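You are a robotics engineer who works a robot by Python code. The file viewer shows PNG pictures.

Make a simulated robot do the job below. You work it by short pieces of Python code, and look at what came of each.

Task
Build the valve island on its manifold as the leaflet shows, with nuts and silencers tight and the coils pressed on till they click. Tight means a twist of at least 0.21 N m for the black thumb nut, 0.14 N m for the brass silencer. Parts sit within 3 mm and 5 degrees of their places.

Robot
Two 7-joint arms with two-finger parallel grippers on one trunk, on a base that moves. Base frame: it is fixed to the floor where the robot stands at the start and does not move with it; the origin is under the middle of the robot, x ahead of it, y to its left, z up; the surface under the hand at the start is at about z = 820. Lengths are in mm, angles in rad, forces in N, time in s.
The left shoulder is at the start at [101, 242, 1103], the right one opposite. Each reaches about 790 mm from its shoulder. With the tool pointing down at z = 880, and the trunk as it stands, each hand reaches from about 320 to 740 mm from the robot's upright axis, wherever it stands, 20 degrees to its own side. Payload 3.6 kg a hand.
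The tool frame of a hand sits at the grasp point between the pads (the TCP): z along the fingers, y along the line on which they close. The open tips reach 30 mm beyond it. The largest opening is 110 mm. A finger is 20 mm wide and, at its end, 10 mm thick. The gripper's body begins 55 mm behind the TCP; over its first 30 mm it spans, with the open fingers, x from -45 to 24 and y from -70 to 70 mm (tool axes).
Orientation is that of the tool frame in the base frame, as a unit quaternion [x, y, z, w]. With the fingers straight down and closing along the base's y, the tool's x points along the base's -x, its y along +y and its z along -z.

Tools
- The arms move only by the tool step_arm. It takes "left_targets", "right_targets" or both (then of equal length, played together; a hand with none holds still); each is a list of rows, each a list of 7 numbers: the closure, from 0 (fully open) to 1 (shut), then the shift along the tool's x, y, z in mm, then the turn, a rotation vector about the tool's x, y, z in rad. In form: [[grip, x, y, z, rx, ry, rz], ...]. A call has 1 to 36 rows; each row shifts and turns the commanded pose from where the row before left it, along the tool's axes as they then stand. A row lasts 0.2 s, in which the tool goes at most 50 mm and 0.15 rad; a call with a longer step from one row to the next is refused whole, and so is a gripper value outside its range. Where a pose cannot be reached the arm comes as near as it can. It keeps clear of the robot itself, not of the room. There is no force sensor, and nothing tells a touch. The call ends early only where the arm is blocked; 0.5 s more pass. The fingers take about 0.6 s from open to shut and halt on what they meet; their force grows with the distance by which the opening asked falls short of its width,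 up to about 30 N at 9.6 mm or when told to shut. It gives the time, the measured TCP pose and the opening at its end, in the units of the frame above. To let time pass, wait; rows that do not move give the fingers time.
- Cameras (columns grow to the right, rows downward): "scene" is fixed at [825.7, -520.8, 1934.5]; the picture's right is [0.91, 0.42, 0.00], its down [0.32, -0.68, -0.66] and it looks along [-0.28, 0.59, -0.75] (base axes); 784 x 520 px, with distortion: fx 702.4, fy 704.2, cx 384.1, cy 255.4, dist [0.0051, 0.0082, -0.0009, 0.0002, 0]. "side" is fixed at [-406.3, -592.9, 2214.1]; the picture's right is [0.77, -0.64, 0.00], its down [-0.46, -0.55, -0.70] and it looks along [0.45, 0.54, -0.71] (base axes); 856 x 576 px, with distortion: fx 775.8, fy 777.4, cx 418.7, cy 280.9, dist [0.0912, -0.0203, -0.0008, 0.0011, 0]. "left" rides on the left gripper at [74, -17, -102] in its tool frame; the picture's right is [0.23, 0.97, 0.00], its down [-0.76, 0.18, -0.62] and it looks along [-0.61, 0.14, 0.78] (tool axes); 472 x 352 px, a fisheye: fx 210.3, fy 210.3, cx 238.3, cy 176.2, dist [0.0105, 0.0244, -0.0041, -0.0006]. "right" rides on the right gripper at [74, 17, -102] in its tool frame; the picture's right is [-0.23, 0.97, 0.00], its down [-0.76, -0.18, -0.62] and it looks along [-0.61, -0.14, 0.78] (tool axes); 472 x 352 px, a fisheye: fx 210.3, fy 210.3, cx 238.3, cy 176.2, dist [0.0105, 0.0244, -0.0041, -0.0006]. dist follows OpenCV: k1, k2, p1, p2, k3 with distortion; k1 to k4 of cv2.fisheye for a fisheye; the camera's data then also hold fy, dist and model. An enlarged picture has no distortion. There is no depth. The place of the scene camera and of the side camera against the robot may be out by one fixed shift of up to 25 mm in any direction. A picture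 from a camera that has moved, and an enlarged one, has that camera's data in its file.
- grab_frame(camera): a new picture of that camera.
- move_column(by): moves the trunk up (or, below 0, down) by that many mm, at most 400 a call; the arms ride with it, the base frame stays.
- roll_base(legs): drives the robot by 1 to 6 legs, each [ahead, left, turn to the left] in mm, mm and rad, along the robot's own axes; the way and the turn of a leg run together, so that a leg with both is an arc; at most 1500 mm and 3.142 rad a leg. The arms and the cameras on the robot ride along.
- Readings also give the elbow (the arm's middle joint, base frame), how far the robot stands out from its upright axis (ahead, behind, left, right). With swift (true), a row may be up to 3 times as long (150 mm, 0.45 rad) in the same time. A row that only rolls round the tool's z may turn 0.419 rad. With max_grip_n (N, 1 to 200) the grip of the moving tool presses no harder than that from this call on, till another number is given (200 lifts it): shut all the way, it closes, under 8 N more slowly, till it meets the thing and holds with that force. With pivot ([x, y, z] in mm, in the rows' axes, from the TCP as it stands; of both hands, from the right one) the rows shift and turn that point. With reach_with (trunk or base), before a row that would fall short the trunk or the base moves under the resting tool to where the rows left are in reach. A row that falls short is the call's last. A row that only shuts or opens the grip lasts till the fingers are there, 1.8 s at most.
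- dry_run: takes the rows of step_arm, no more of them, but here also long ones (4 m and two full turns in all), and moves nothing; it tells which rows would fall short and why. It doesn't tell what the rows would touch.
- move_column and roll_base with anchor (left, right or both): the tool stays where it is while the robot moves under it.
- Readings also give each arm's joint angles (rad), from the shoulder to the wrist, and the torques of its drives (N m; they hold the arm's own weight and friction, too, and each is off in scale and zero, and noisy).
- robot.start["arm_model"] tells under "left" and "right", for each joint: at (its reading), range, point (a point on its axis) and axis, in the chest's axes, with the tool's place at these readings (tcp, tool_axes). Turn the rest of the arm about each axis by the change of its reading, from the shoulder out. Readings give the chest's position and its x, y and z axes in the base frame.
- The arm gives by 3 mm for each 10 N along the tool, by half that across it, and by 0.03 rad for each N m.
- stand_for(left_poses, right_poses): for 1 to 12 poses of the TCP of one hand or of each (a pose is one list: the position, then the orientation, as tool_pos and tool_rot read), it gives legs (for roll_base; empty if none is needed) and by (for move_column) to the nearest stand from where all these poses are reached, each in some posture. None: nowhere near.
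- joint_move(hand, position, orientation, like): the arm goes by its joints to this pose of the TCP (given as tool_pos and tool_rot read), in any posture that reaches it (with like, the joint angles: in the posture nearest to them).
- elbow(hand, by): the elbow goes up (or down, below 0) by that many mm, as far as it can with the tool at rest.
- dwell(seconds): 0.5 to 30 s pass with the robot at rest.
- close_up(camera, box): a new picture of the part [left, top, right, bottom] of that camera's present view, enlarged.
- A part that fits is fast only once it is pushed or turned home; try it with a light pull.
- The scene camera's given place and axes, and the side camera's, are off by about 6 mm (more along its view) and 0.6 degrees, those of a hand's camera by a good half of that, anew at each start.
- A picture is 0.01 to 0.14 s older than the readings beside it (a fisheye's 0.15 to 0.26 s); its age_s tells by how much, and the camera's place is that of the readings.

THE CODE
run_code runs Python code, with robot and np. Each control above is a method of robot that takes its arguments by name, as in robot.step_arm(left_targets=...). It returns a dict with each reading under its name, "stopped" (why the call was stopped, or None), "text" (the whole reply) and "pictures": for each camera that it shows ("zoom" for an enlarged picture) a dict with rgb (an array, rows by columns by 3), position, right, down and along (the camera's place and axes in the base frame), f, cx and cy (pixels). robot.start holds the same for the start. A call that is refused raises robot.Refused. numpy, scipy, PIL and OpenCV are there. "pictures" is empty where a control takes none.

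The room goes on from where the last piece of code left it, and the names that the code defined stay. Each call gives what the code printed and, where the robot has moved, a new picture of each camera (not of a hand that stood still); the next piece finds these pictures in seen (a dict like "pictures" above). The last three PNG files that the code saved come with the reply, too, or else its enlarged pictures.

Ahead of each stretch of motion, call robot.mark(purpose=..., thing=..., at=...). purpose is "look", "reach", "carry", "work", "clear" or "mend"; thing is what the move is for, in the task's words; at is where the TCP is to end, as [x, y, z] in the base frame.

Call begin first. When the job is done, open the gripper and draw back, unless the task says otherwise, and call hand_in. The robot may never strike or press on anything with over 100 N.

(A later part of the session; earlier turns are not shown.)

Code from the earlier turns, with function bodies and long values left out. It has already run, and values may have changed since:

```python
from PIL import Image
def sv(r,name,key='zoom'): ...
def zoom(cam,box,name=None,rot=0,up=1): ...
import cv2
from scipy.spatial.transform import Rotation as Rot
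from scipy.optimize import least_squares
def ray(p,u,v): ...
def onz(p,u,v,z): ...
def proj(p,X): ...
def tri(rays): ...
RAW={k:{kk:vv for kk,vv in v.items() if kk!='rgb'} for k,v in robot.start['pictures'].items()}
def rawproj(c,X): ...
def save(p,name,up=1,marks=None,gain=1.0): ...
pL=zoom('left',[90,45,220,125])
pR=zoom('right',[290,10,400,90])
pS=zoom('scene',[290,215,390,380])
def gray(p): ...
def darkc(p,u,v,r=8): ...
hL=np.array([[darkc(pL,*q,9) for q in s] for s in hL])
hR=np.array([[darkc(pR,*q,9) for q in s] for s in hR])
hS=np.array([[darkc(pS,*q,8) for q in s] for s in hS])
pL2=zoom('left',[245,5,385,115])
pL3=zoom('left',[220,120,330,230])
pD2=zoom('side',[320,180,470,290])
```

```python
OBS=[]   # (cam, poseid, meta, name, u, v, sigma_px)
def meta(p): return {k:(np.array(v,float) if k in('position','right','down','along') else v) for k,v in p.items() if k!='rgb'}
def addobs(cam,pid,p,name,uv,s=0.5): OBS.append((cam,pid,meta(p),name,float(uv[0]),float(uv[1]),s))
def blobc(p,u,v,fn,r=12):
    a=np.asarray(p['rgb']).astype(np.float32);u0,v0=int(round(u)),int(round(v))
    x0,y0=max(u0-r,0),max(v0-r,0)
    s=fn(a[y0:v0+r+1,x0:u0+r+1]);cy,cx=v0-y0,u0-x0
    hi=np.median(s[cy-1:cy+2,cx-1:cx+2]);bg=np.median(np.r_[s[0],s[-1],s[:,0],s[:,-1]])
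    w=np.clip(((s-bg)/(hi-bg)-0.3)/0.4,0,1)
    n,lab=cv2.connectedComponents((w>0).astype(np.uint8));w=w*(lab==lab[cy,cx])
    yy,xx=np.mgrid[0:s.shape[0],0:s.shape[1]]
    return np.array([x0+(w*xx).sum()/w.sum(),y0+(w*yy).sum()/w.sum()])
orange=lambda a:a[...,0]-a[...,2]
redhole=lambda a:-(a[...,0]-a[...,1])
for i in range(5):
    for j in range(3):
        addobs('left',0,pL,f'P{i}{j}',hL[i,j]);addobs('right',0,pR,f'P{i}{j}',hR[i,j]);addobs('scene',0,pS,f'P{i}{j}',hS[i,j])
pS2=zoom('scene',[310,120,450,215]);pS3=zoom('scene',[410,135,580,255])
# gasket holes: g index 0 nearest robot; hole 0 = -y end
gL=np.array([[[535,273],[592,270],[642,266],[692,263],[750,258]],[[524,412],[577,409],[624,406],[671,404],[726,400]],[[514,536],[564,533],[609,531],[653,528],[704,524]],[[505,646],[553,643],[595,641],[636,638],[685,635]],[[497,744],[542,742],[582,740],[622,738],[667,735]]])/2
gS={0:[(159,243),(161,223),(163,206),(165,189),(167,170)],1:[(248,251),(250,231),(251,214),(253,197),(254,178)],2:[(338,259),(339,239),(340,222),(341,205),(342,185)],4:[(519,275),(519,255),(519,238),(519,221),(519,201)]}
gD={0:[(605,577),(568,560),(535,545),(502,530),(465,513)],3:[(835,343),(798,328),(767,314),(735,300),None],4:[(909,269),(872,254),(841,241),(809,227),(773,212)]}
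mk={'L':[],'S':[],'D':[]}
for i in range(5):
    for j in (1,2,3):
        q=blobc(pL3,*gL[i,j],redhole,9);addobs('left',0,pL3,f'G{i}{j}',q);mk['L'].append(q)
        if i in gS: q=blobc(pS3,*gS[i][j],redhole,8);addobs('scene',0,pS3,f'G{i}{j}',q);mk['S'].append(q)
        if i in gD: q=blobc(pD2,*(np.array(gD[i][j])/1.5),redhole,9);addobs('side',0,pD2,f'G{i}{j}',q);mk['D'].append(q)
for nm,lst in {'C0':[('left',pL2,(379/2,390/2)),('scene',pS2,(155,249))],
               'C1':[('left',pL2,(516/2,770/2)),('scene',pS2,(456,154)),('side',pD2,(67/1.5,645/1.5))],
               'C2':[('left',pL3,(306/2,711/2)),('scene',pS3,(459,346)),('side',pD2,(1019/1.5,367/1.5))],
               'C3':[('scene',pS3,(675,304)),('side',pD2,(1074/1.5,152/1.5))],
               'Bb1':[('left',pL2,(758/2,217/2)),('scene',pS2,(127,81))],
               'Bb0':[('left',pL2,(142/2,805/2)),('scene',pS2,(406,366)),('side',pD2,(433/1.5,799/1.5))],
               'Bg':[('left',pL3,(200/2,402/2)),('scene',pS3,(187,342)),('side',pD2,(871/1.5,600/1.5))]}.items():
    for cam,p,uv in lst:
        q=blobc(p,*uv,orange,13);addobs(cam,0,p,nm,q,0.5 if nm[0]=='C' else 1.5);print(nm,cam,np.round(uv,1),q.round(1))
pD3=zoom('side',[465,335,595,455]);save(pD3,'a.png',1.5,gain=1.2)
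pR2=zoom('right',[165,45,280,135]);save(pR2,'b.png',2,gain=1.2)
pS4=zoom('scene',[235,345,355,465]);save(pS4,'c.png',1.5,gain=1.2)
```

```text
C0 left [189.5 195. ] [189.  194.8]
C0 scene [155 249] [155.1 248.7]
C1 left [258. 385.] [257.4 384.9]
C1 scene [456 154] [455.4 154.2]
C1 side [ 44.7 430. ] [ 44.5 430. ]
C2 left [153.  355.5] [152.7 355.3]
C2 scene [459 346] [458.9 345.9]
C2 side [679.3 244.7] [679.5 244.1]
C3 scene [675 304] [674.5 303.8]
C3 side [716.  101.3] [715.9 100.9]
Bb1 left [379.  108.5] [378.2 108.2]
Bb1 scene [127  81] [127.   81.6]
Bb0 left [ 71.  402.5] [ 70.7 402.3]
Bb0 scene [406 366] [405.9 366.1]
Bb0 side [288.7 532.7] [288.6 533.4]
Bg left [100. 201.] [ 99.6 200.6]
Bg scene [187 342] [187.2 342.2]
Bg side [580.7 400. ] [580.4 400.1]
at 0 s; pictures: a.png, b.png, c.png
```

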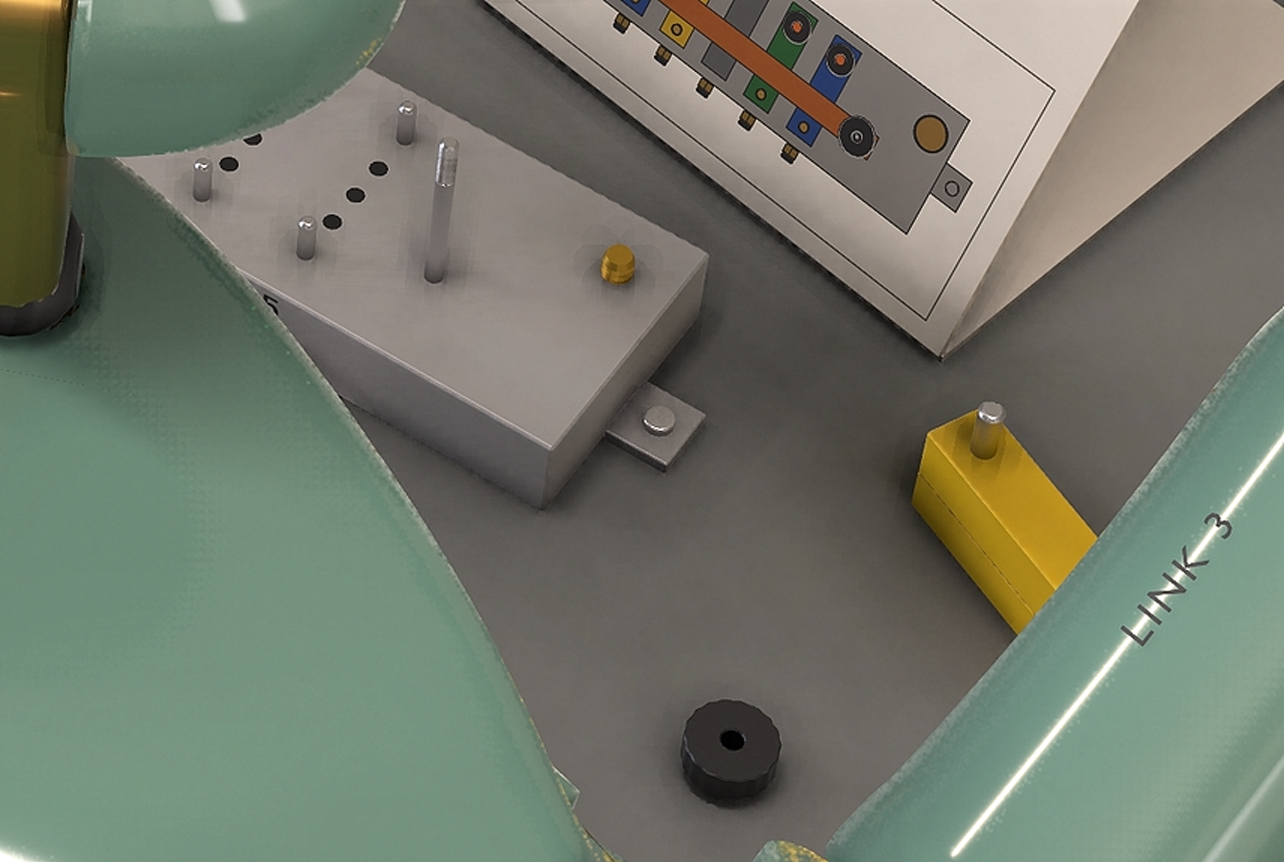

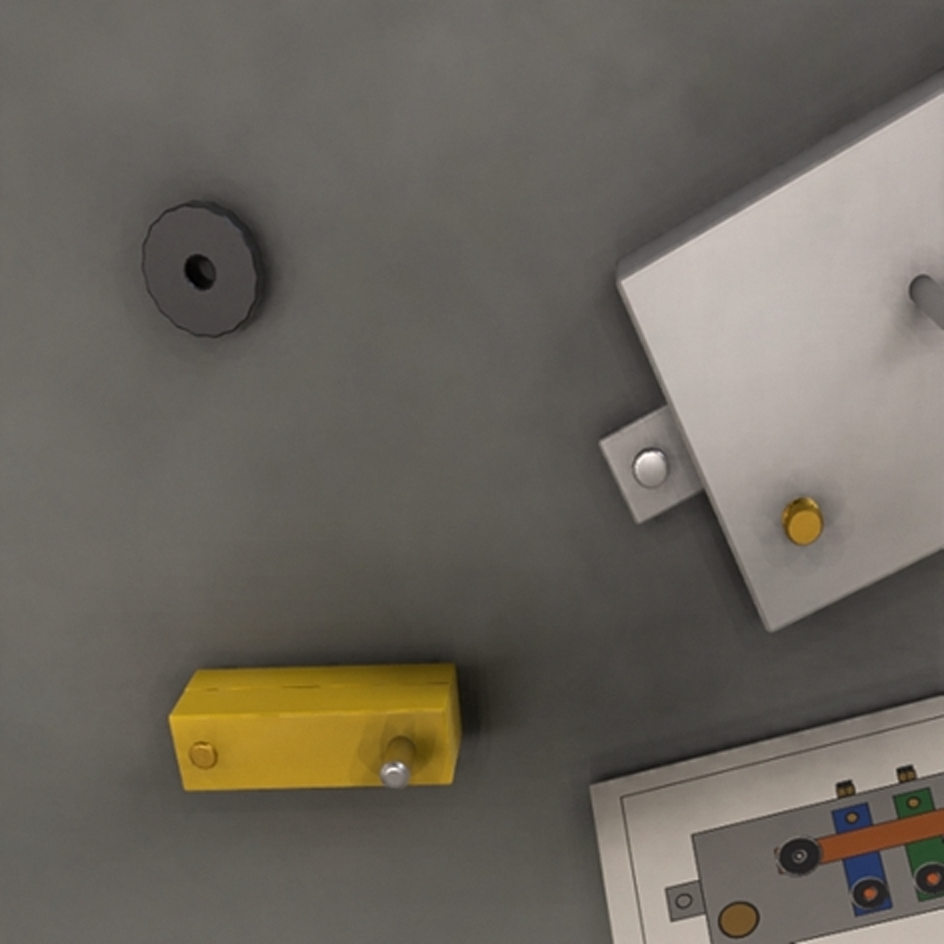

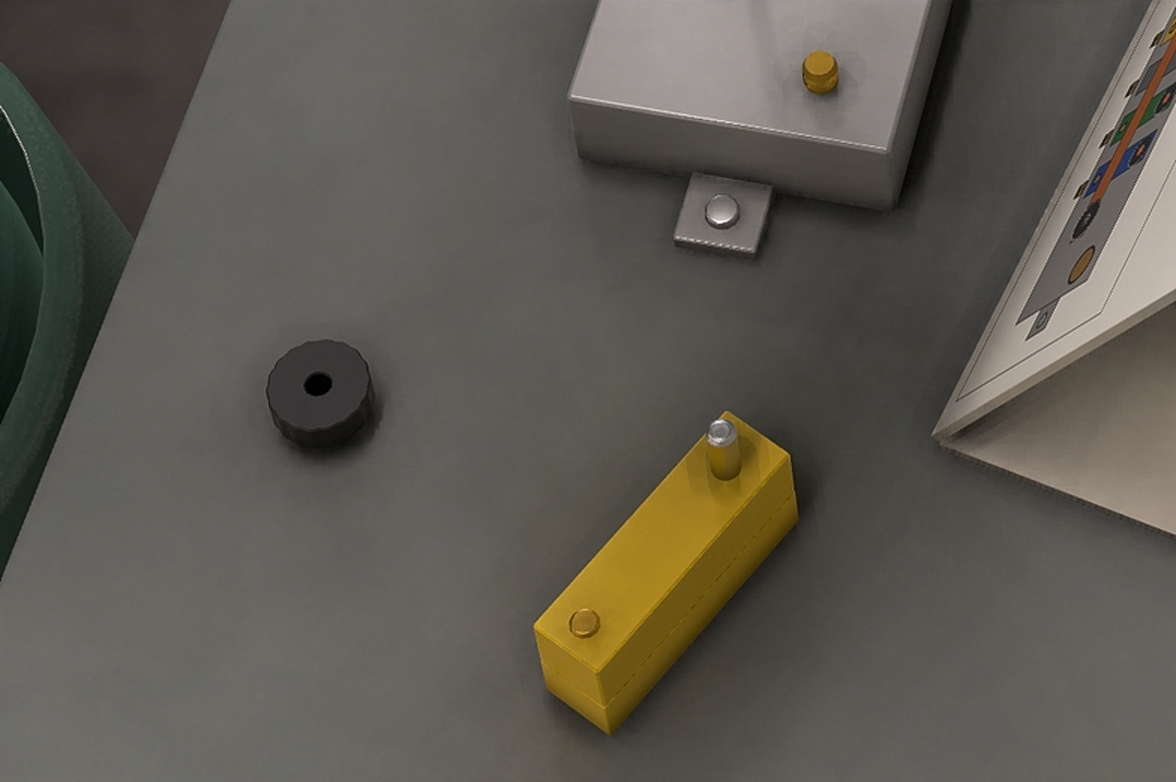

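```python
dark=lambda a:-a.mean(2)
for nm,uv in {'P40':(332,221),'P41':(355,194),'P42':(379,168),'P30':(229,163)}.items():
    addobs('side',0,pD3,nm,darkc(pD3,*(np.array(uv)/1.5),9))
addobs('side',0,pD3,'N1',blobc(pD3,732/1.5,740/1.5,dark,12),1);addobs('right',0,pR2,'N1',[199.5/2-.25,272/2-.25],1);addobs('scene',0,pS4,'N1',blobc(pS4,318/1.5,384/1.5,dark,13),1)
addobs('right',0,pR,'N0',[198/2-.25,81.5/2-.25],1);addobs('scene',0,pS,'N0',blobc(pS,300/1.5,330/1.5,dark,10),1)
addobs('right',0,pR2,'By',[202.5/2-.25,755/2-.25],1.5);addobs('scene',0,pS4,'By',[584.5/1.5-.2,622.5/1.5-.2],1.5)
pLg=zoom('left',[90,105,400,265]);save(pLg,'a.png',2.2,gain=1.3)
pRg=zoom('right',[100,110,370,255]);save(pRg,'b.png',2.2,gain=1.3)
pDg=zoom('side',[495,240,595,345]);save(pDg,'c.png',1.5,gain=1.3)
print(pLg['f'],pRg['f'])
```

```text
245.9 302.4
at 0 s; pictures: a.png, b.png, c.png
```

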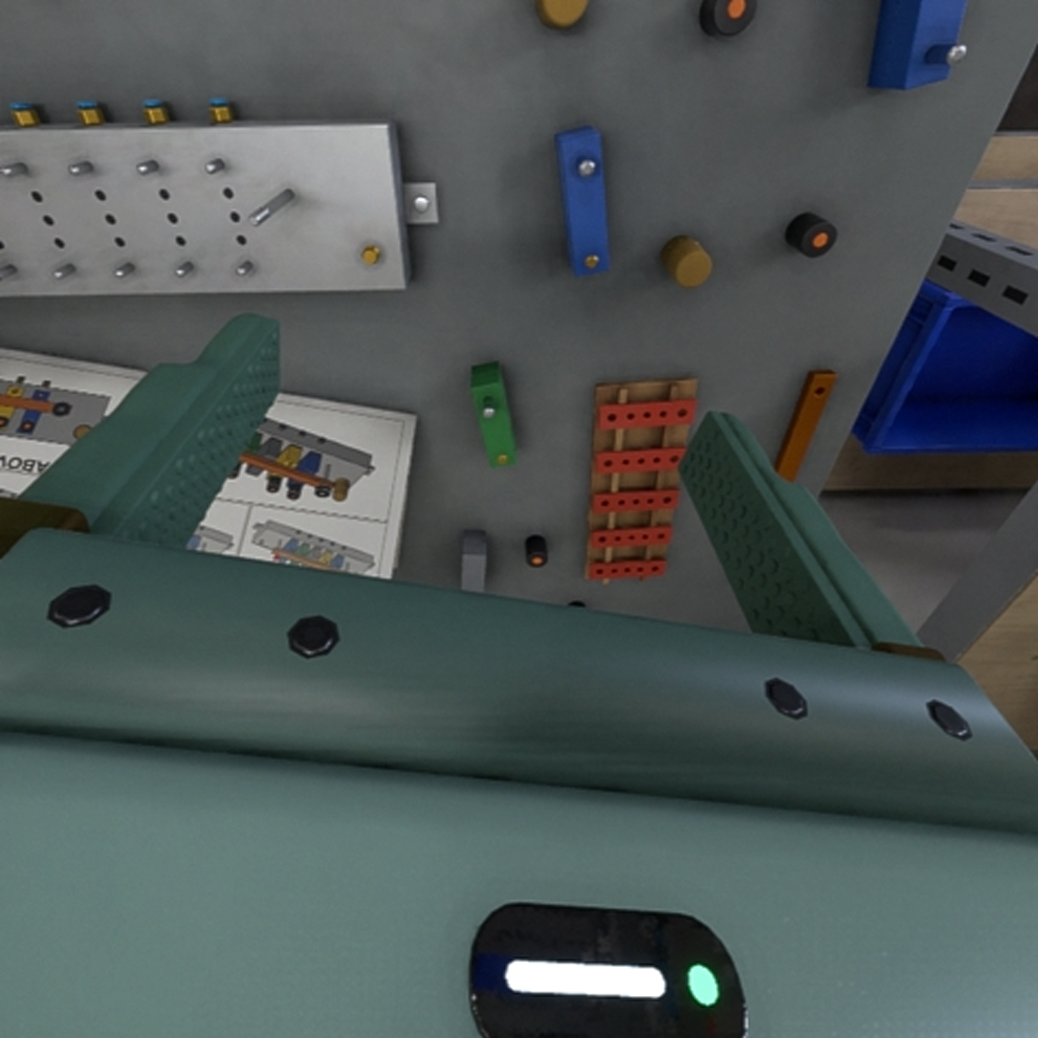

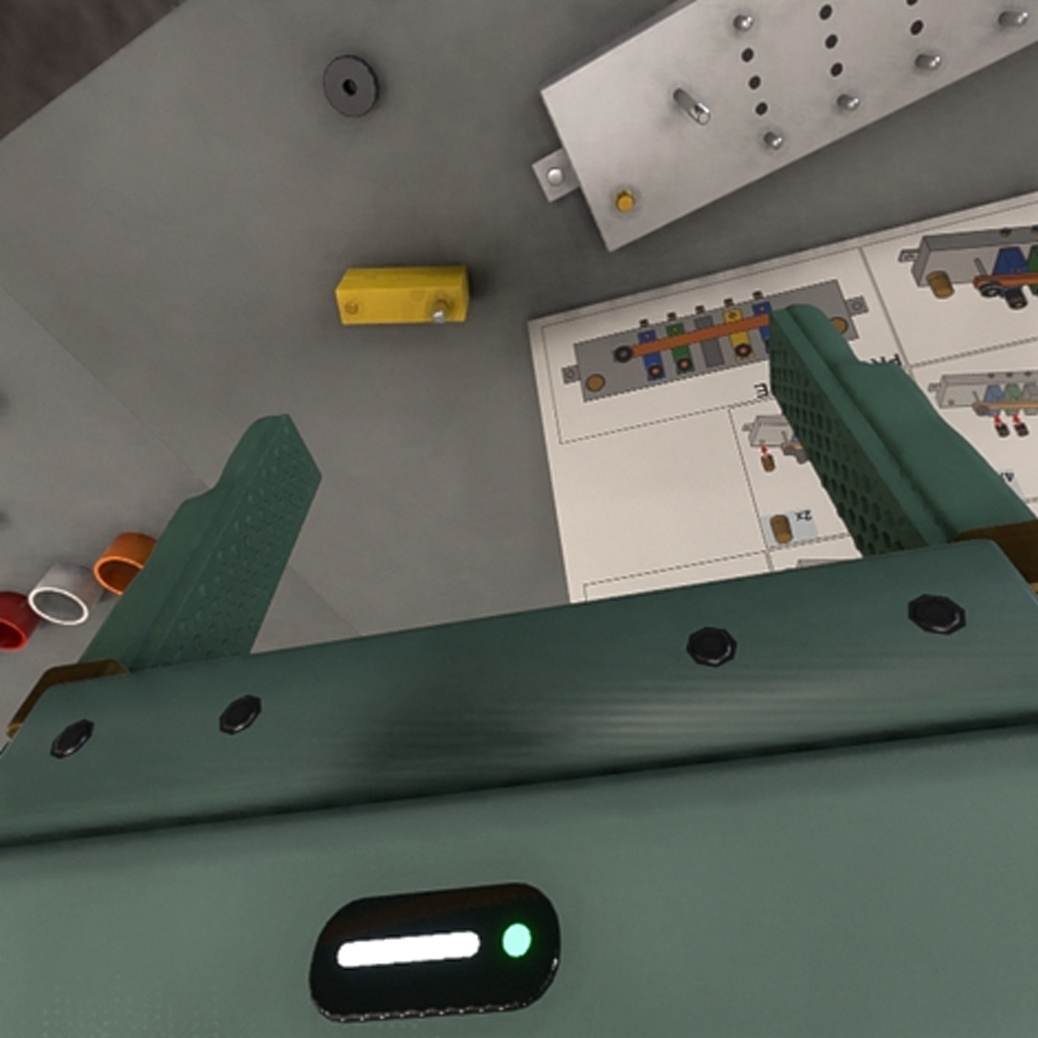

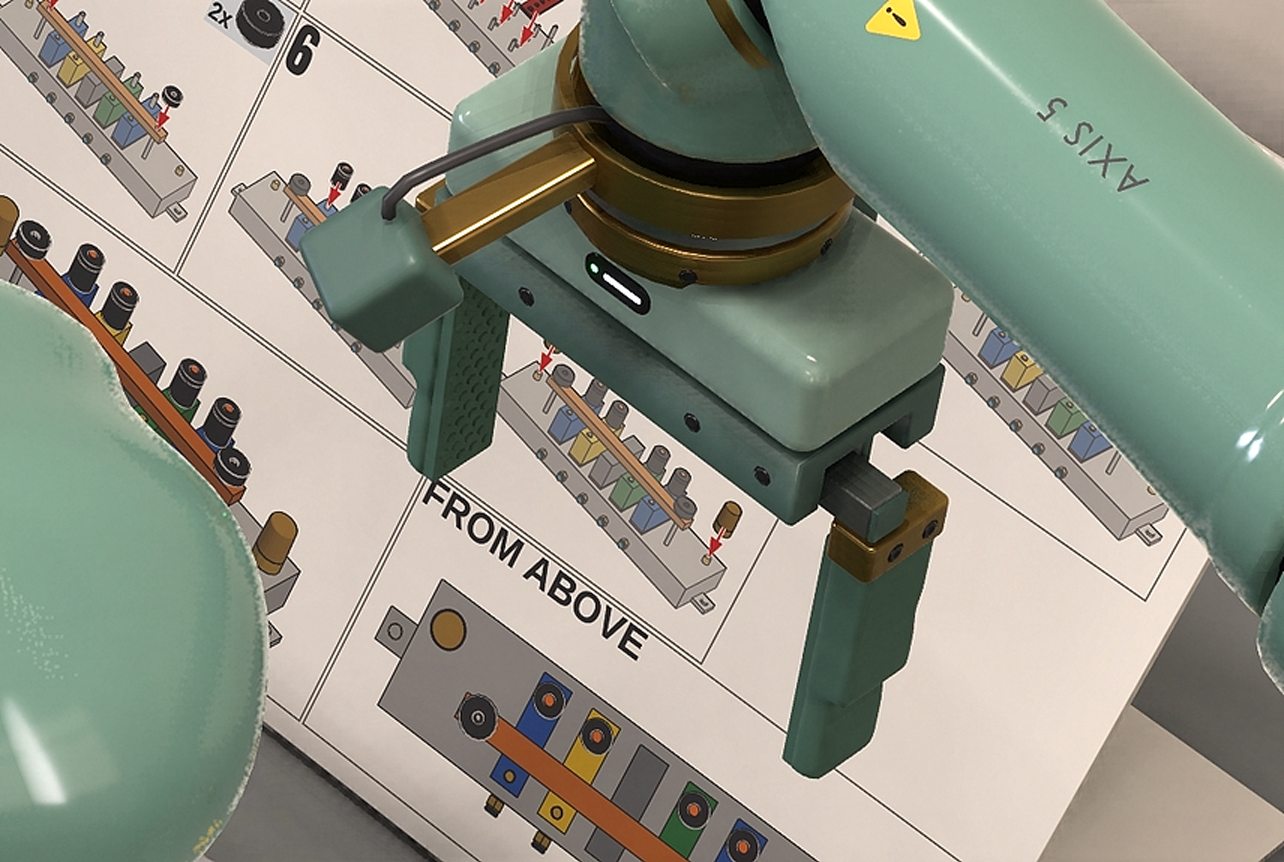

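```python
TOOLOBS=[] # cam, poseid, meta, hand, featurename, u,v,sigma
def addt(cam,p,hand,nm,uv,up,s): TOOLOBS.append((cam,0,meta(p),hand,nm,(uv[0]+.5)/up-.5,(uv[1]+.5)/up-.5,s))
for nm,uv in {'s-b':(79.5,606),'s-a':(313.5,636),'s+a':(786,698),'s+b':(949,720),'t-n':(278,320),'t-f':(280,393),'t+n':(711,411),'t+f':(678,467)}.items(): addt('left',pLg,'left',nm,uv,2.2,0.7)
for nm,uv in {'s-b':(72.5,738),'s-a':(240,714),'s+a':(711.5,646.5),'s+b':(937,614),'t-n':(289,415),'t-f':(322,474),'t+n':(771,311),'t+f':(771,395)}.items(): addt('right',pRg,'right',nm,uv,2.2,0.7)
for nm,uv in {'s-b':(762,476),'s-a':(692,423),'s+a':(527,296),'t+n':(437,480),'t+f':(491,446)}.items(): addt('side',pDg,'right',nm,uv,1.5,1.2)
for nm,uv in {'s-b':(517,243),'s-a':(469,204),'s+a':(354,109),'t+n':(350,297),'t+f':(401,268)}.items(): addt('side',pD2,'left',nm,uv,1.5,1.2)
def T_of(r,h): return np.array(r[h+'_tool_pos'],float),Rot.from_quat(r[h+'_tool_rot']).as_matrix()
T0={h:T_of(robot.start,h) for h in('left','right')}
print(robot.start['left_tool_rot'],robot.start['left_tool_pos'])
CAL={c:np.zeros(6) for c in('left','right','scene','side')}
def camR(m): 
    R=np.stack([m['right'],m['down'],m['along']],1);U,_,Vt=np.linalg.svd(R);return U@Vt
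def corr(m,c,extra=None):
    R=camR(m);x=c if extra is None else c+extra
    R2=R@Rot.from_rotvec(x[3:]).as_matrix()
    m2=dict(m);m2['position']=np.array(m['position'])+R@x[:3];m2['right'],m2['down'],m2['along']=R2.T
    return m2
def fx(cam,p): return corr(p,CAL[cam])
PTS={}
def toolfeat(nm,g):
    sg=1 if nm[1]=='+' else -1
    if nm[0]=='s': return np.array([g[0],sg*(g[1] if nm[2]=='a' else g[2]),g[3]])
    return np.array([g[4] if nm[2]=='n' else -g[4],sg*g[5],g[6]])
GP=np.array([24,30,55,-62,10,55,30.])
PLANES=[]  # lists of name prefixes with equal z
def BA(verbose=True,posesig=(0.25,0.0015)):
    global GP,POSEC
    names=sorted({o[3] for o in OBS})
    for n in names:
        if n not in PTS:
            rs=[ray(fx(o[0],o[2]),o[4],o[5]) for o in OBS if o[3]==n]
            PTS[n]=tri(rs)[0] if len(rs)>1 else None
    names=[n for n in names if PTS[n] is not None]
    for n in list(PTS):
        if PTS[n] is None: del PTS[n]
    ni={n:i for i,n in enumerate(names)}
    cams=list(CAL);poses=sorted({(o[0],o[1]) for o in OBS if o[0] in('left','right')}|{('left',0),('right',0)});pi={p:i for i,p in enumerate(poses)}
    groups={}
    for o in OBS:
        if o[3] in ni: groups.setdefault((o[0],o[1],o[2]['f'],o[2]['cx'],o[2]['cy']),[]).append(o)
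    G=[(k[0],k[1],v[0][2],np.array([ni[o[3]] for o in v]),np.array([[o[4],o[5]] for o in v]),np.array([o[6] for o in v])) for k,v in groups.items()]
    x0=np.r_[np.concatenate([CAL[c] for c in cams]),GP,np.zeros(6*len(poses)),np.concatenate([PTS[n] for n in names])]
    def un(x):
        return {c:x[6*i:6*i+6] for i,c in enumerate(cams)},x[24:31],x[31:31+6*len(poses)].reshape(-1,6),x[31+6*len(poses):].reshape(-1,3)
    def res(x,split=False):
        C,g,PC,P=un(x);r=[];info=[]
        for cam,pid,m,idx,uv,s in G:
            ex=PC[pi[(cam,pid)]] if (cam,pid) in pi else None
            e=(proj(corr(m,C[cam],ex),P[idx])-uv);r.append((e/s[:,None]).ravel());info.append((cam,pid,len(idx),np.sqrt((e**2).mean()).round(2)))
        for cam,pid,m,h,nm,u,v,s in TOOLOBS:
            X=T0[h][0]+T0[h][1]@toolfeat(nm,g);e=proj(corr(m,C[cam]),X)-[u,v];r.append(e/s);info.append((cam,nm,e.round(1)))
        for c in('left','right'): r.append(C[c]/np.r_[[2.5]*3,[0.005]*3])
        for c in('scene','side'): r.append(C[c]/np.r_[[15]*3,[0.01]*3])
        r.append((g[4:]-[10,55,30])/[1,0.3,0.5])
        r.append((PC/np.r_[[posesig[0]]*3,[posesig[1]]*3]).ravel())
        for pre,s in PLANES:
            z=np.array([P[ni[n],2] for n in names if n.startswith(pre)]);r.append((z-z.mean())/s)
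        return info if split else np.concatenate(r)
    sol=least_squares(res,x0,x_scale='jac',loss='soft_l1',f_scale=2.0)
    C,GP,PC,P=un(sol.x);POSEC={p:PC[i].copy() for p,i in pi.items()}
    for c in cams: CAL[c]=C[c].copy()
    for n in names: PTS[n]=P[ni[n]].copy()
    cov=np.linalg.pinv(sol.jac.T@sol.jac);sd=np.sqrt(np.diag(cov))
    if verbose:
        for i,c in enumerate(cams): print(c,CAL[c][:3].round(2),np.degrees(CAL[c][3:]).round(2),'sd',sd[6*i:6*i+3].round(2),np.degrees(sd[6*i+3:6*i+6]).round(2))
        print('grip',GP.round(2),'cost',sol.cost)
    return res(sol.x,True),dict(zip(names,sd[31+6*len(poses):].reshape(-1,3)))
PLANES=[('P',0.03),('G',0.1),('C',0.1),('B',0.3),('N',0.2)]
info,sd=BA()
for i in info: print(i)
for n in PTS: print(n,PTS[n].round(1),sd[n].round(1))
```

```text
[0.0, 1.0, 0.002, 0.002] [324.9, 453.4, 1114.6]
left [-2.54 -1.42  8.61] [-0.32 -0.13  0.28] sd [0.2  0.42 0.8 ] [0.11 0.09 0.07]
right [ 3.39  0.21 -2.59] [ 0.11 -0.04 -0.15] sd [0.22 0.44 0.83] [0.12 0.1  0.08]
scene [ 6.81 -1.66 13.21] [ 0.25 -0.06  0.15] sd [1.77 2.62 2.47] [0.11 0.06 0.06]
side [-12.47   0.81  10.75] [ 0.2  -0.12 -0.1 ] sd [2.23 1.91 1.65] [0.07 0.08 0.05]
grip [ 22.96  25.02  45.57 -63.23   9.53  55.38  29.89] cost 24.103658678107855
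('left', 0, 15, np.float64(0.03))
('right', 0, 16, np.float64(0.03))
('scene', 0, 16, np.float64(0.05))
('left', 0, 17, np.float64(0.05))
('scene', 0, 15, np.float64(0.04))
('side', 0, 14, np.float64(0.03))
('left', 0, 4, np.float64(0.09))
('scene', 0, 4, np.float64(0.08))
('side', 0, 5, np.float64(0.08))
('right', 0, 2, np.float64(0.21))
('scene', 0, 2, np.float64(0.15))
('left', 's-b', array([ 0. , -0.4]))
('left', 's-a', array([-0.2,  0. ]))
('left', 's+a', array([0. , 0.2]))
('left', 's+b', array([0.1, 0. ]))
('left', 't-n', array([0.6, 0.6]))
('left', 't-f', array([ 0.1, -0.8]))
('left', 't+n', array([-0.9,  0.2]))
('left', 't+f', array([-0.2,  0.3]))
('right', 's-b', array([-0. ,  0.2]))
('right', 's-a', array([0.2, 0.1]))
('right', 's+a', array([ 0.2, -0.1]))
('right', 's+b', array([-0., -0.]))
('right', 't-n', array([-0.3, -0.5]))
('right', 't-f', array([0.2, 1.3]))
('right', 't+n', array([-0.6,  0.5]))
('right', 't+f', array([-0.1, -2.6]))
('side', 's-b', array([-0.3, -0.5]))
('side', 's-a', array([ 0.1, -0.3]))
('side', 's+a', array([0.5, 1.1]))
('side', 't+n', array([-1.5,  0.7]))
('side', 't+f', array([ 0.6, -1.4]))
('side', 's-b', array([0.1, 0.3]))
('side', 's-a', array([ 0. , -0.1]))
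('side', 's+a', array([0.6, 0.7]))
('side', 't+n', array([-1.7, -0.7]))
('side', 't+f', array([ 0.6, -0.4]))
Bb0 [342.8 523.  854.6] [0.7 0.8 1.1]
Bb1 [157.2 635.1 854.6] [0.8 1.  1.1]
Bg [505.1 505.1 854.6] [0.9 0.8 1.1]
By [466.6 -87.7 854.6] [0.9 0.7 1.1]
C0 [211.6 555.2 842.9] [0.6 0.6 1. ]
C1 [301.  663.4 842.9] [0.6 0.6 1. ]
C2 [624.9 570.1 842.9] [0.9 0.7 1. ]
C3 [713.9 643.6 842.9] [1.1 0.9 1. ]
G01 [454.7 599.8 834.1] [0.7 0.6 1. ]
G02 [450.8 612.2 834.1] [0.7 0.6 1. ]
G03 [447.  624.7 834.1] [0.7 0.6 1. ]
G11 [498.7 613.5 834.1] [0.8 0.6 1. ]
G12 [494.9 625.9 834.1] [0.8 0.6 1. ]
G13 [491.  638.3 834.1] [0.8 0.7 1. ]
G21 [542.8 627.2 834.1] [0.9 0.7 1. ]
G22 [538.8 639.5 834.1] [0.9 0.7 1. ]
G23 [535.  652.  834.1] [0.9 0.7 1. ]
G31 [586.7 640.7 834.1] [1.  0.7 1. ]
G32 [582.9 653.2 834.1] [1.  0.7 1. ]
G33 [579.  665.7 834.1] [1.  0.7 1. ]
G41 [630.8 654.4 834.1] [1.  0.8 1. ]
G42 [626.9 666.8 834.1] [1.  0.8 1. ]
G43 [623.1 679.3 834.1] [1.  0.8 1. ]
N0 [265.1 200.9 832.3] [0.6 0.6 1.1]
N1 [360.  -48.7 832.3] [0.7 0.5 1.1]
P00 [354.6 300.8 849.7] [0.6 0.4 0.9]
P01 [367.2 303.9 849.7] [0.6 0.4 0.9]
P02 [379.9 306.9 849.7] [0.6 0.4 0.9]
P10 [363.6 263.8 849.7] [0.6 0.4 0.9]
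P11 [376.3 266.9 849.7] [0.6 0.4 0.9]
P12 [388.9 269.9 849.7] [0.6 0.4 0.9]
P20 [372.7 226.8 849.7] [0.6 0.4 0.9]
P21 [385.3 229.9 849.7] [0.6 0.4 0.9]
P22 [398.  233.  849.7] [0.6 0.4 0.9]
P30 [381.6 189.8 849.7] [0.6 0.4 0.9]
P31 [394.3 192.9 849.7] [0.6 0.4 0.9]
P32 [407.  196.  849.7] [0.6 0.4 0.9]
P40 [390.7 152.8 849.7] [0.6 0.4 0.9]
P41 [403.4 155.9 849.7] [0.6 0.4 0.9]
P42 [416.  159.  849.7] [0.6 0.4 0.9]
at 0 s; pictures: none, as the robot has not moved
```

```python
def Rz(a): return Rot.from_rotvec([0,0,a]).as_matrix()
def fitman():
    global MO,MA,MR
    P=np.array([[PTS[f'P{i}{j}'] for j in range(3)] for i in range(5)])
    MO=P.mean((0,1));d=(P[0]-P[4]).mean(0)*4+(P[1]-P[3]).mean(0)*2;MA=np.arctan2(-d[0],d[1]);MR=Rz(MA)
fitman();print(MO,np.degrees(MA))
def M(x,y,z=0): return MO+MR@np.array([x,y,z],float)
def Mi(X): return (np.asarray(X)-MO)@MR
CUR={k:dict(v) for k,v in RAW.items()}
def look(cam,X,half,name=None,up=None,gain=1.2):
    c=fx(cam,CUR[cam]);u,v=rawproj(c,X);W,H={'scene':(784,520),'side':(856,576)}.get(cam,(472,352))
    hh=half*(H/W if cam in('scene','side') else 1)
    b=[max(0,int(u-half)),max(0,int(v-hh)),min(W,int(u+half)),min(H,int(v+hh))]
    p=zoom(cam,b);q=fx(cam,p);q['raw']=p;q['cam']=cam
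    if name: save(q,name,up or (1.5 if cam in('scene','side') else 2),gain=gain)
    return q
a=look('scene',M(0,95,15),35,'a.png');b=look('left',M(0,90,15),22,'b.png');c=look('side',M(5,-125,15),45,'c.png')
print(a['f'],b['f'],c['f'])
```

```text
[385.29852224 229.87388124 849.6951988 ] 13.715632364771327
7789.2 1578.4 7407.6
at 0 s; pictures: a.png, b.png, c.png
```

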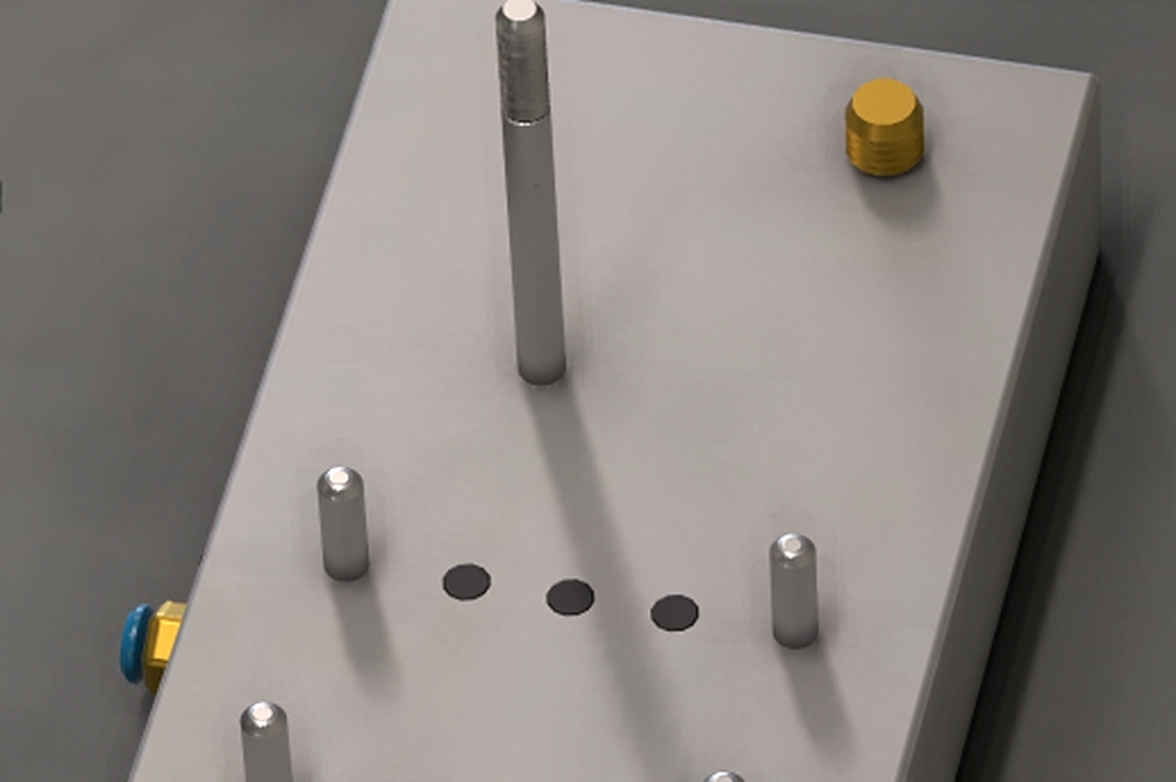

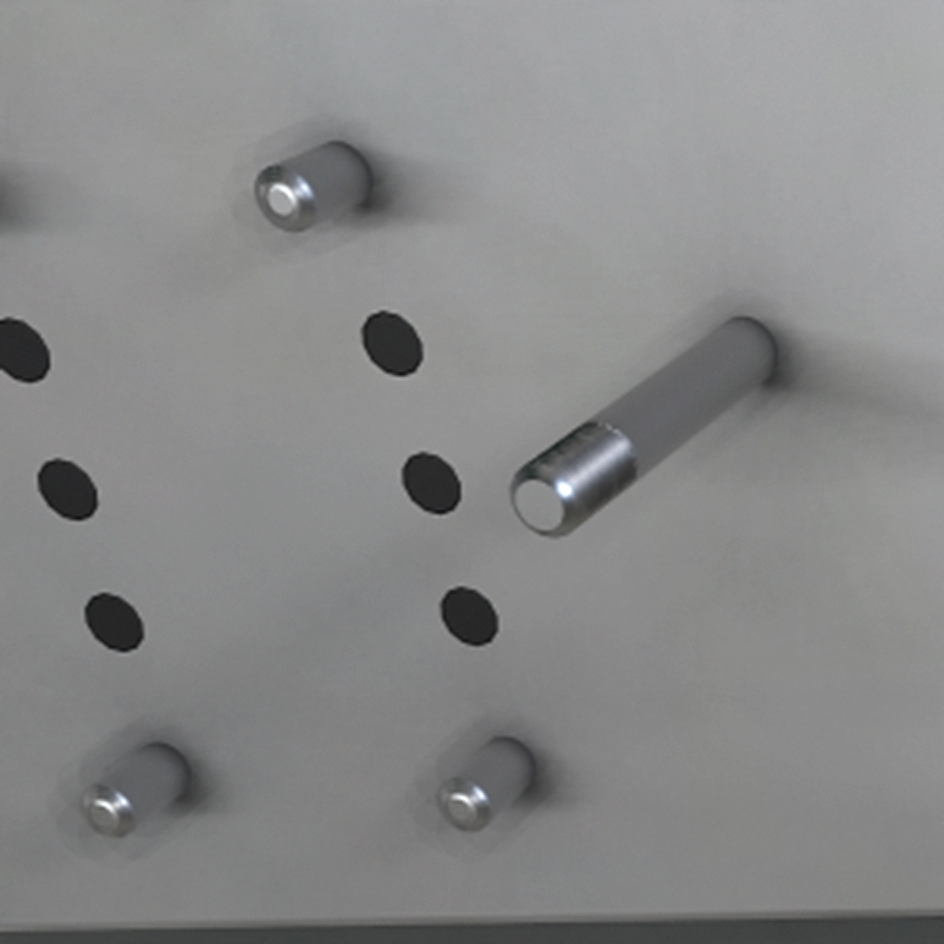

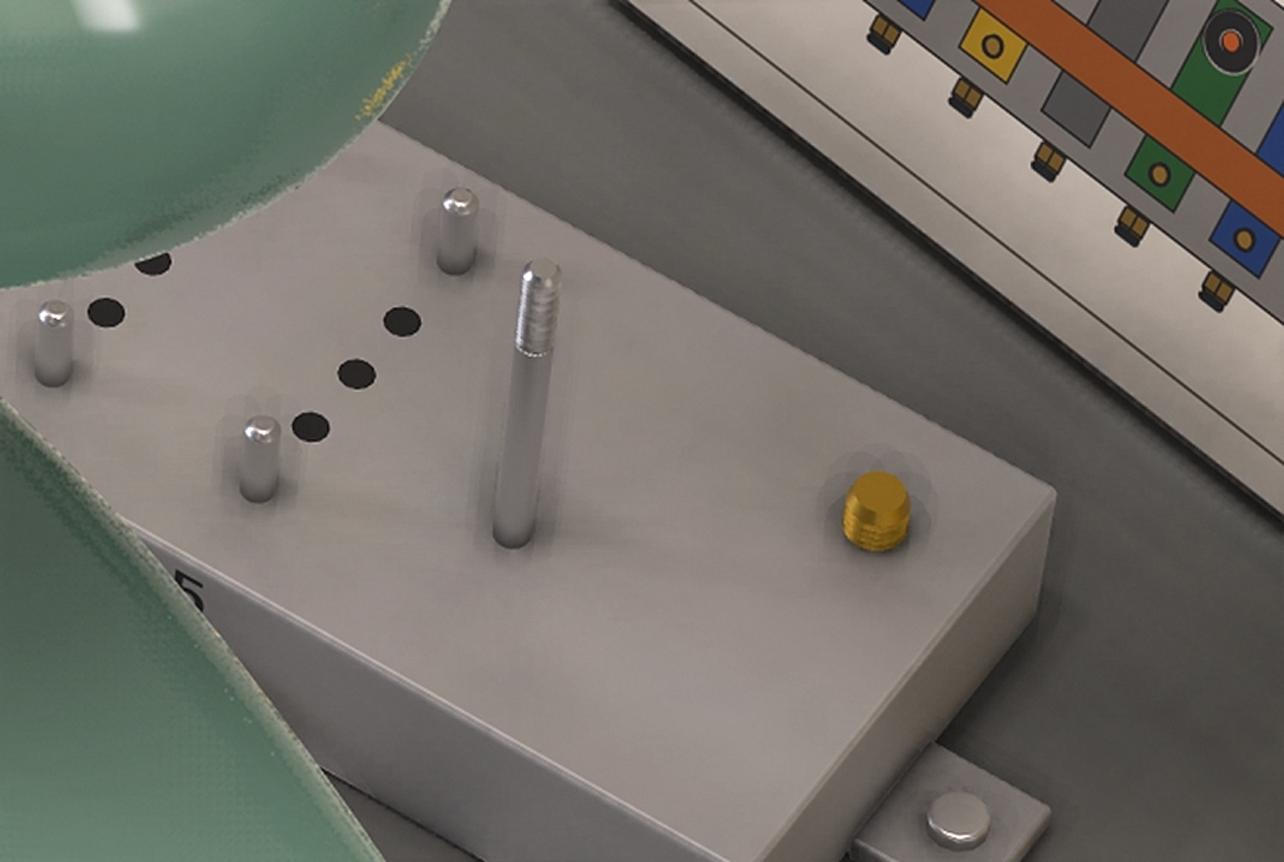

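```python
def px(uv,up): return (np.array(uv,float)+.5)/up-.5
def T(*a): 
    X,e=tri([ray(p,*px(uv,up)) for p,uv,up in a]);return X
def Z(p,uv,up,z): return onz(p,*px(uv,up),z)
print('pin near',Mi(T((a,(338,477),1.5),(b,(281,200),2))).round(2),'far',Mi(T((a,(792,544),1.5),(b,(463,806),2))).round(2))
print('stud0',Mi(T((a,(519.5,9),1.5),(b,(540,505),2))).round(2))
print('stud0 base',Mi(Z(a,(541.5,366),1.5,MO[2])).round(1),' stud1 base',Mi(Z(c,(512.5,533),1.5,MO[2])).round(1))
print('dia pin',46/1.5*np.linalg.norm(M(-28,76)-a['position'])/a['f'],'stud',48/1.5*np.linalg.norm(M(-12,114)-a['position'])/a['f'],'nip',77/1.5*np.linalg.norm(M(26,160)-a['position'])/a['f'])
print('nip0',Mi(T((a,(884,102),1.5),(fx('left',pL),(810,613),2))).round(2),'nip1',Mi(T((c,(879,489),1.5),(fx('right',pR2),(803.5,526),2),(fx('scene',pS4),(820,64),1.5))).round(2))
for z in (0,): print('corners',Mi(Z(a,(1094,73),1.5,MO[2])).round(1),Mi(Z(c,(1056,491),1.5,MO[2])).round(1),Mi(Z(fx('scene',pS4),(569,96),1.5,MO[2])).round(1))
S2,S3,S4,L2,L3,D2,D3,R2=fx('scene',pS2),fx('scene',pS3),fx('scene',pS4),fx('left',pL2),fx('left',pL3),fx('side',pD2),fx('side',pD3),fx('right',pR2)
print('yellow top corners',[T((S4,u,1.5),(R2,v,2)).round(1) for u,v in [((534,626),(169,716)),((598,672),(184,791)),((790,455),(453,784)),((727,411),(445,708))]])
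print('yellow bottom',T((S4,(798,520),1.5),(R2,(461,735),2)).round(1))
print('yellow stem',T((S4,(721.5,430),1.5),(R2,(394,774),2),(D3,(991,410),1.5)).round(1))
print('green stem',T((S3,(76,316),1),(L3,(156.5,259),2),(D2,(796,670),1.5)).round(1))
print('blue0 stem',T((S2,(268,335),1),(L2,(134.5,652),2)).round(1),'blue1 stem',T((S2,(253,48),1),(L2,(740,466),2)).round(1))
print('bar hole0',T((S3,(168.5,46),1),(D2,(191,421),1.5)).round(1))
zb=T((S3,(168.5,46),1),(D2,(191,421),1.5))[2]
print('bar hole1',Z(S3,(578.5,91.5),1,zb).round(1),'corners',[Z(S3,q,1,zb).round(1) for q in[(146,34),(143,53),(604,102),(604,84)]])
print('gasket0',[Z(L3,q,2,834.1).round(1) for q in[(499,238),(496,310),(783,292),(794,219),(535,273),(750,258)]])
print('sil',T((S2,(90,371),1),(L2,(96,368),2)).round(1),T((S2,(453,263),1),(L2,(307,817),2),(D2,(286,701),1.5)).round(1))
print('grey',[Z(S3,q,1,853).round(1) for q in[(415,400),(406,434),(567,461),(573,428)]])
d=look('scene',[440,610,834],25,'a.png');e=look('side',[440,610,834],25,'b.png');g=look('left',[450,612,834],18,'c.png')
```

```text
pin near [-27.98  76.36  15.61] far [28.18 76.58 15.32]
stud0 [-11.74 112.38  63.8 ]
stud0 base [-11.9 112.2  -0. ]  stud1 base [ -11.9 -112.5    0. ]
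dia pin 5.630163671632319 stud 5.961864243492156 nip 9.720283056353239
nip0 [ 21.83 156.73   7.98] nip1 [  22.13 -156.56    8.84]
corners [ 45.5 174.3  -0. ] [  45.  -175.3    0. ] [ -44.9 -174.6   -0. ]
yellow top corners [array([454.8, -93.4, 852.8]), array([475.9, -97.8, 853.5]), array([491.2, -23.6, 852.7]), array([469.9, -19.2, 852.3])]
yellow bottom [491.1 -23.9 817.7]
yellow stem [477.6 -33.7 872.1]
green stem [454.7 481.9 872.4]
blue0 stem [292.7 499.8 871.6] blue1 stem [206.5 660.  871.4]
bar hole0 [403.4 740.7 827.4]
bar hole1 [620.4 798.5 827.4] corners [array([388.3, 745.1, 827.4]), array([392.8, 729.3, 827.4]), array([635.5, 795.9, 827.4]), array([631.2, 810.3, 827.4])]
gasket0 [array([451.3, 572.7, 834.1]), array([472.5, 579.7, 834.1]), array([450.3, 652.5, 834.1]), array([429.2, 645.1, 834.1]), array([459.3, 585.7, 834.1]), array([442.5, 639.2, 834.1])]
sil [227.6 467.5 854. ] [333.6 588.1 853.7]
grey [array([619. , 516.1, 853. ]), array([622.2, 493. , 853. ]), array([697.3, 508.3, 853. ]), array([693.6, 530.2, 853. ])]
at 0 s; pictures: a.png, b.png, c.png
```

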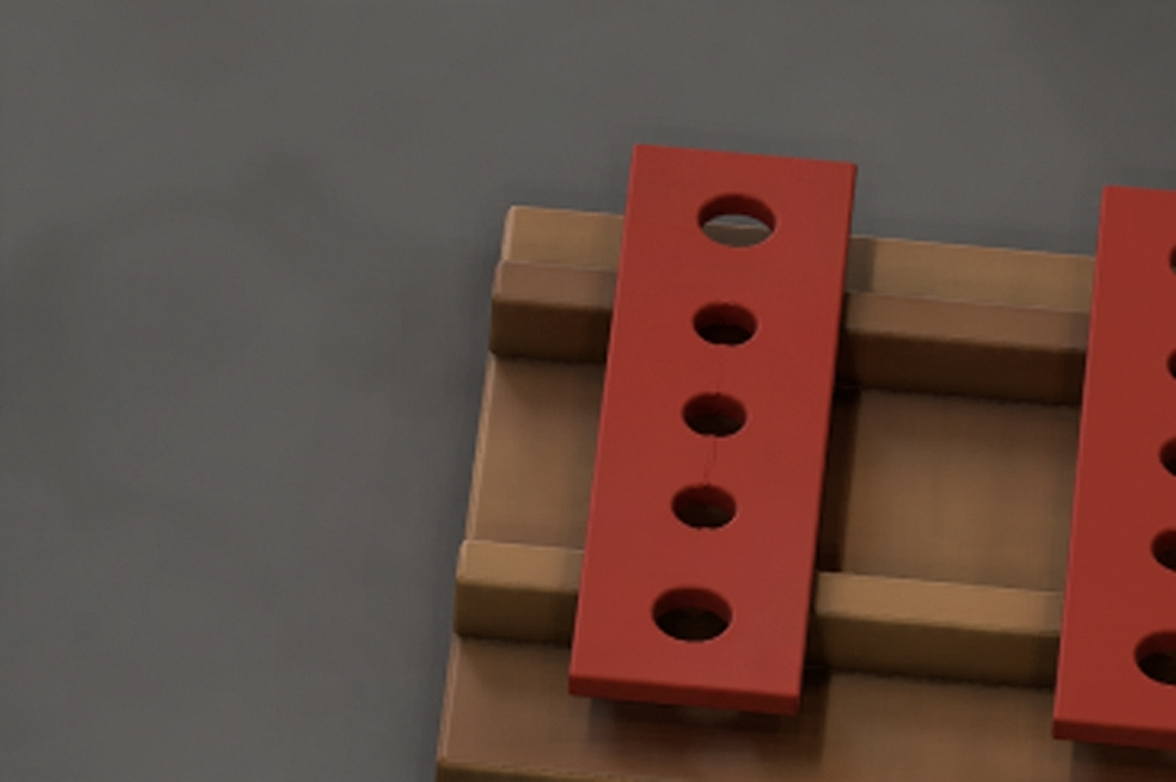

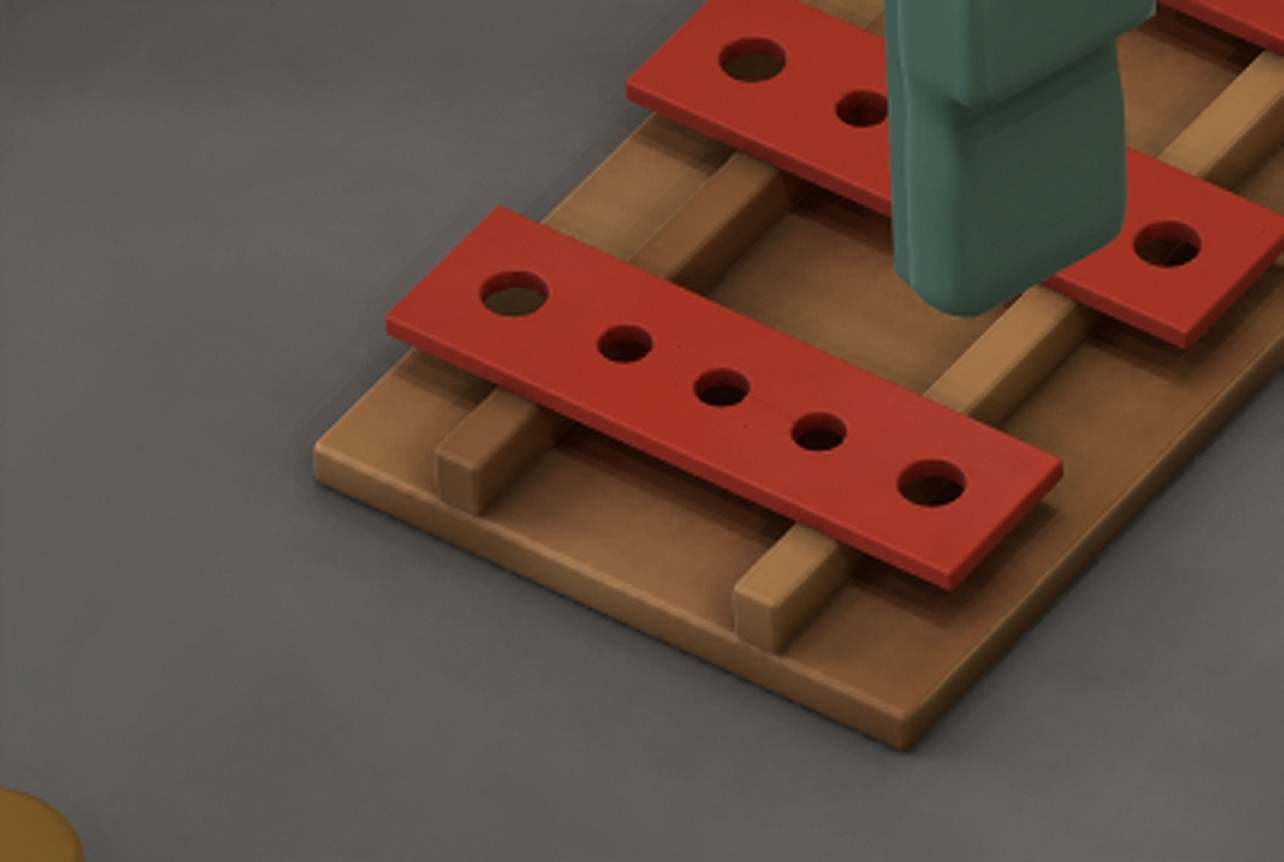

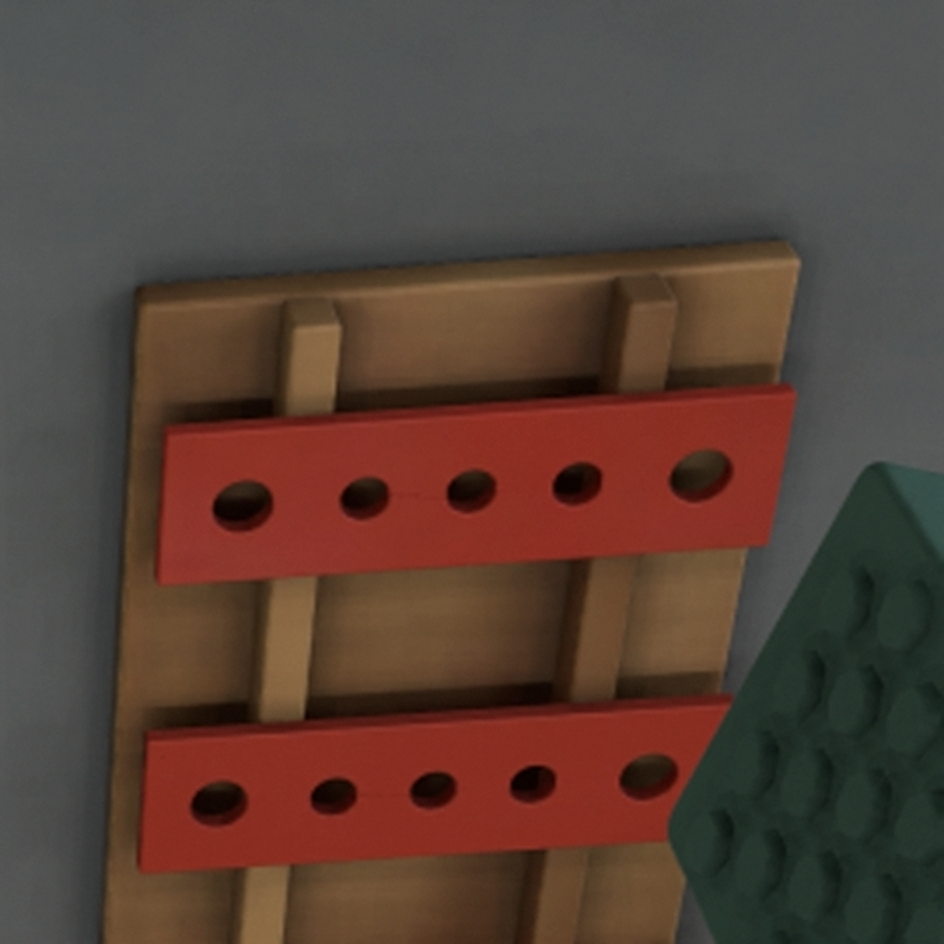

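```python
print('gasket corners top')
for u,v,w in [((570,677),(948,573),(168,431)),((798,696),(1063,464),(158,585)),((857,164),(500,206),(769,545)),((635,145),(386,318),(795,392))]:
    X,er=tri([ray(d,*px(u,1.5)),ray(e,*px(v,1.5)),ray(g,*px(w,2))]);print(X.round(2),np.round(er,2))
print('bottom corner',T((d,(570,695),1.5),(e,(948,591),1.5)).round(2))
print('rack top/bottom corner',T((d,(437,762),1.5),(e,(905,718),1.5)).round(1), T((e,(316,449),1.5),(d,(511,206),1.5)).round(1))
X=T((e,(905,718),1.5),(d,(437,762),1.5)); 
for z in (817,818,819,820): print(z,Z(e,(905,751),1.5,z).round(1))
print('rail ends',Z(e,(773,608),1.5,832).round(1),Z(e,(734,591),1.5,832).round(1),Z(e,(472,469),1.5,832).round(1),Z(e,(436,453),1.5,832).round(1))
print('hole dia',80/1.5*np.linalg.norm([459,586,834]-d['position'])/d['f'])
def rawray(cam,u,v):
    c=fx(cam,CUR[cam]);K=np.array([[c['f'],0,c['cx']],[0,c['fy'],c['cy']],[0,0,1]])
    pt=np.array([[[u,v]]],float)
    n=(cv2.fisheye.undistortPoints(pt,K,np.array(c['dist'])) if c['model']=='fisheye' else cv2.undistortPoints(pt,K,np.array(c['dist'])))[0,0]
    dd=c['right']*n[0]+c['down']*n[1]+c['along'];return c['position'],dd/np.linalg.norm(dd)
def rawz(cam,u,v,z):
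    o,dd=rawray(cam,u,v);return o+dd*(z-o[2])/dd[2]
print('leaflet top-left',tri([rawray('scene',517,174),rawray('side',491,175)]))
print('leaflet bottom-right',tri([rawray('scene',349,411),rawray('side',572,383)]))
print('leaflet bottom-left',rawz('left',211,148,820), 'base corners',rawz('scene',520,274,820),rawz('scene',453,450,820))
print('table corners',rawz('scene',329,123,819),rawz('scene',596,155,819),rawz('scene',173,519,819))
print('shelf post',rawz('scene',425,133,819))
```

```text
gasket corners top
[451.9  573.3  833.47] [0.09 0.19 0.15]
[472.8  579.54 833.57] [0.19 0.49 0.41]
[450.4  652.18 833.59] [0.14 0.37 0.43]
[429.56 645.45 833.66] [0.09 0.28 0.25]
bottom corner [451.97 573.37 830.93]
rack top/bottom corner [441.1 567.5 822.8] [417.7 643.4 822.5]
817 [441.4 568.2 817. ]
818 [440.8 567.3 818. ]
819 [440.2 566.5 819. ]
820 [439.6 565.7 820. ]
rail ends [435.  582.5 832. ] [433.3 587.4 832. ] [423.1 621.1 832. ] [421.6 625.6 832. ]
hole dia 7.705849111429019
leaflet top-left (array([ 648.68282429,  433.88041092, 1082.10951398]), [np.float64(0.36838838288717113), np.float64(0.3683883828871635)])
leaflet bottom-right (array([515.99103027,  11.31943351, 826.46795417]), [np.float64(0.41588301079035545), np.float64(0.41588301079040874)])
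leaflet bottom-left [498.63646519 430.32991797 820.        ] base corners [691.35033738 439.48055064 820.        ] [706.05206519  23.07319035 820.        ]
table corners [106.95179808 711.45757546 819.        ] [743.4966641  869.93807891 819.        ] [ 346.96647627 -270.13335746  819.        ]
shelf post [340.72426766 775.75789689 819.        ]
at 0 s; pictures: none, as the robot has not moved
```

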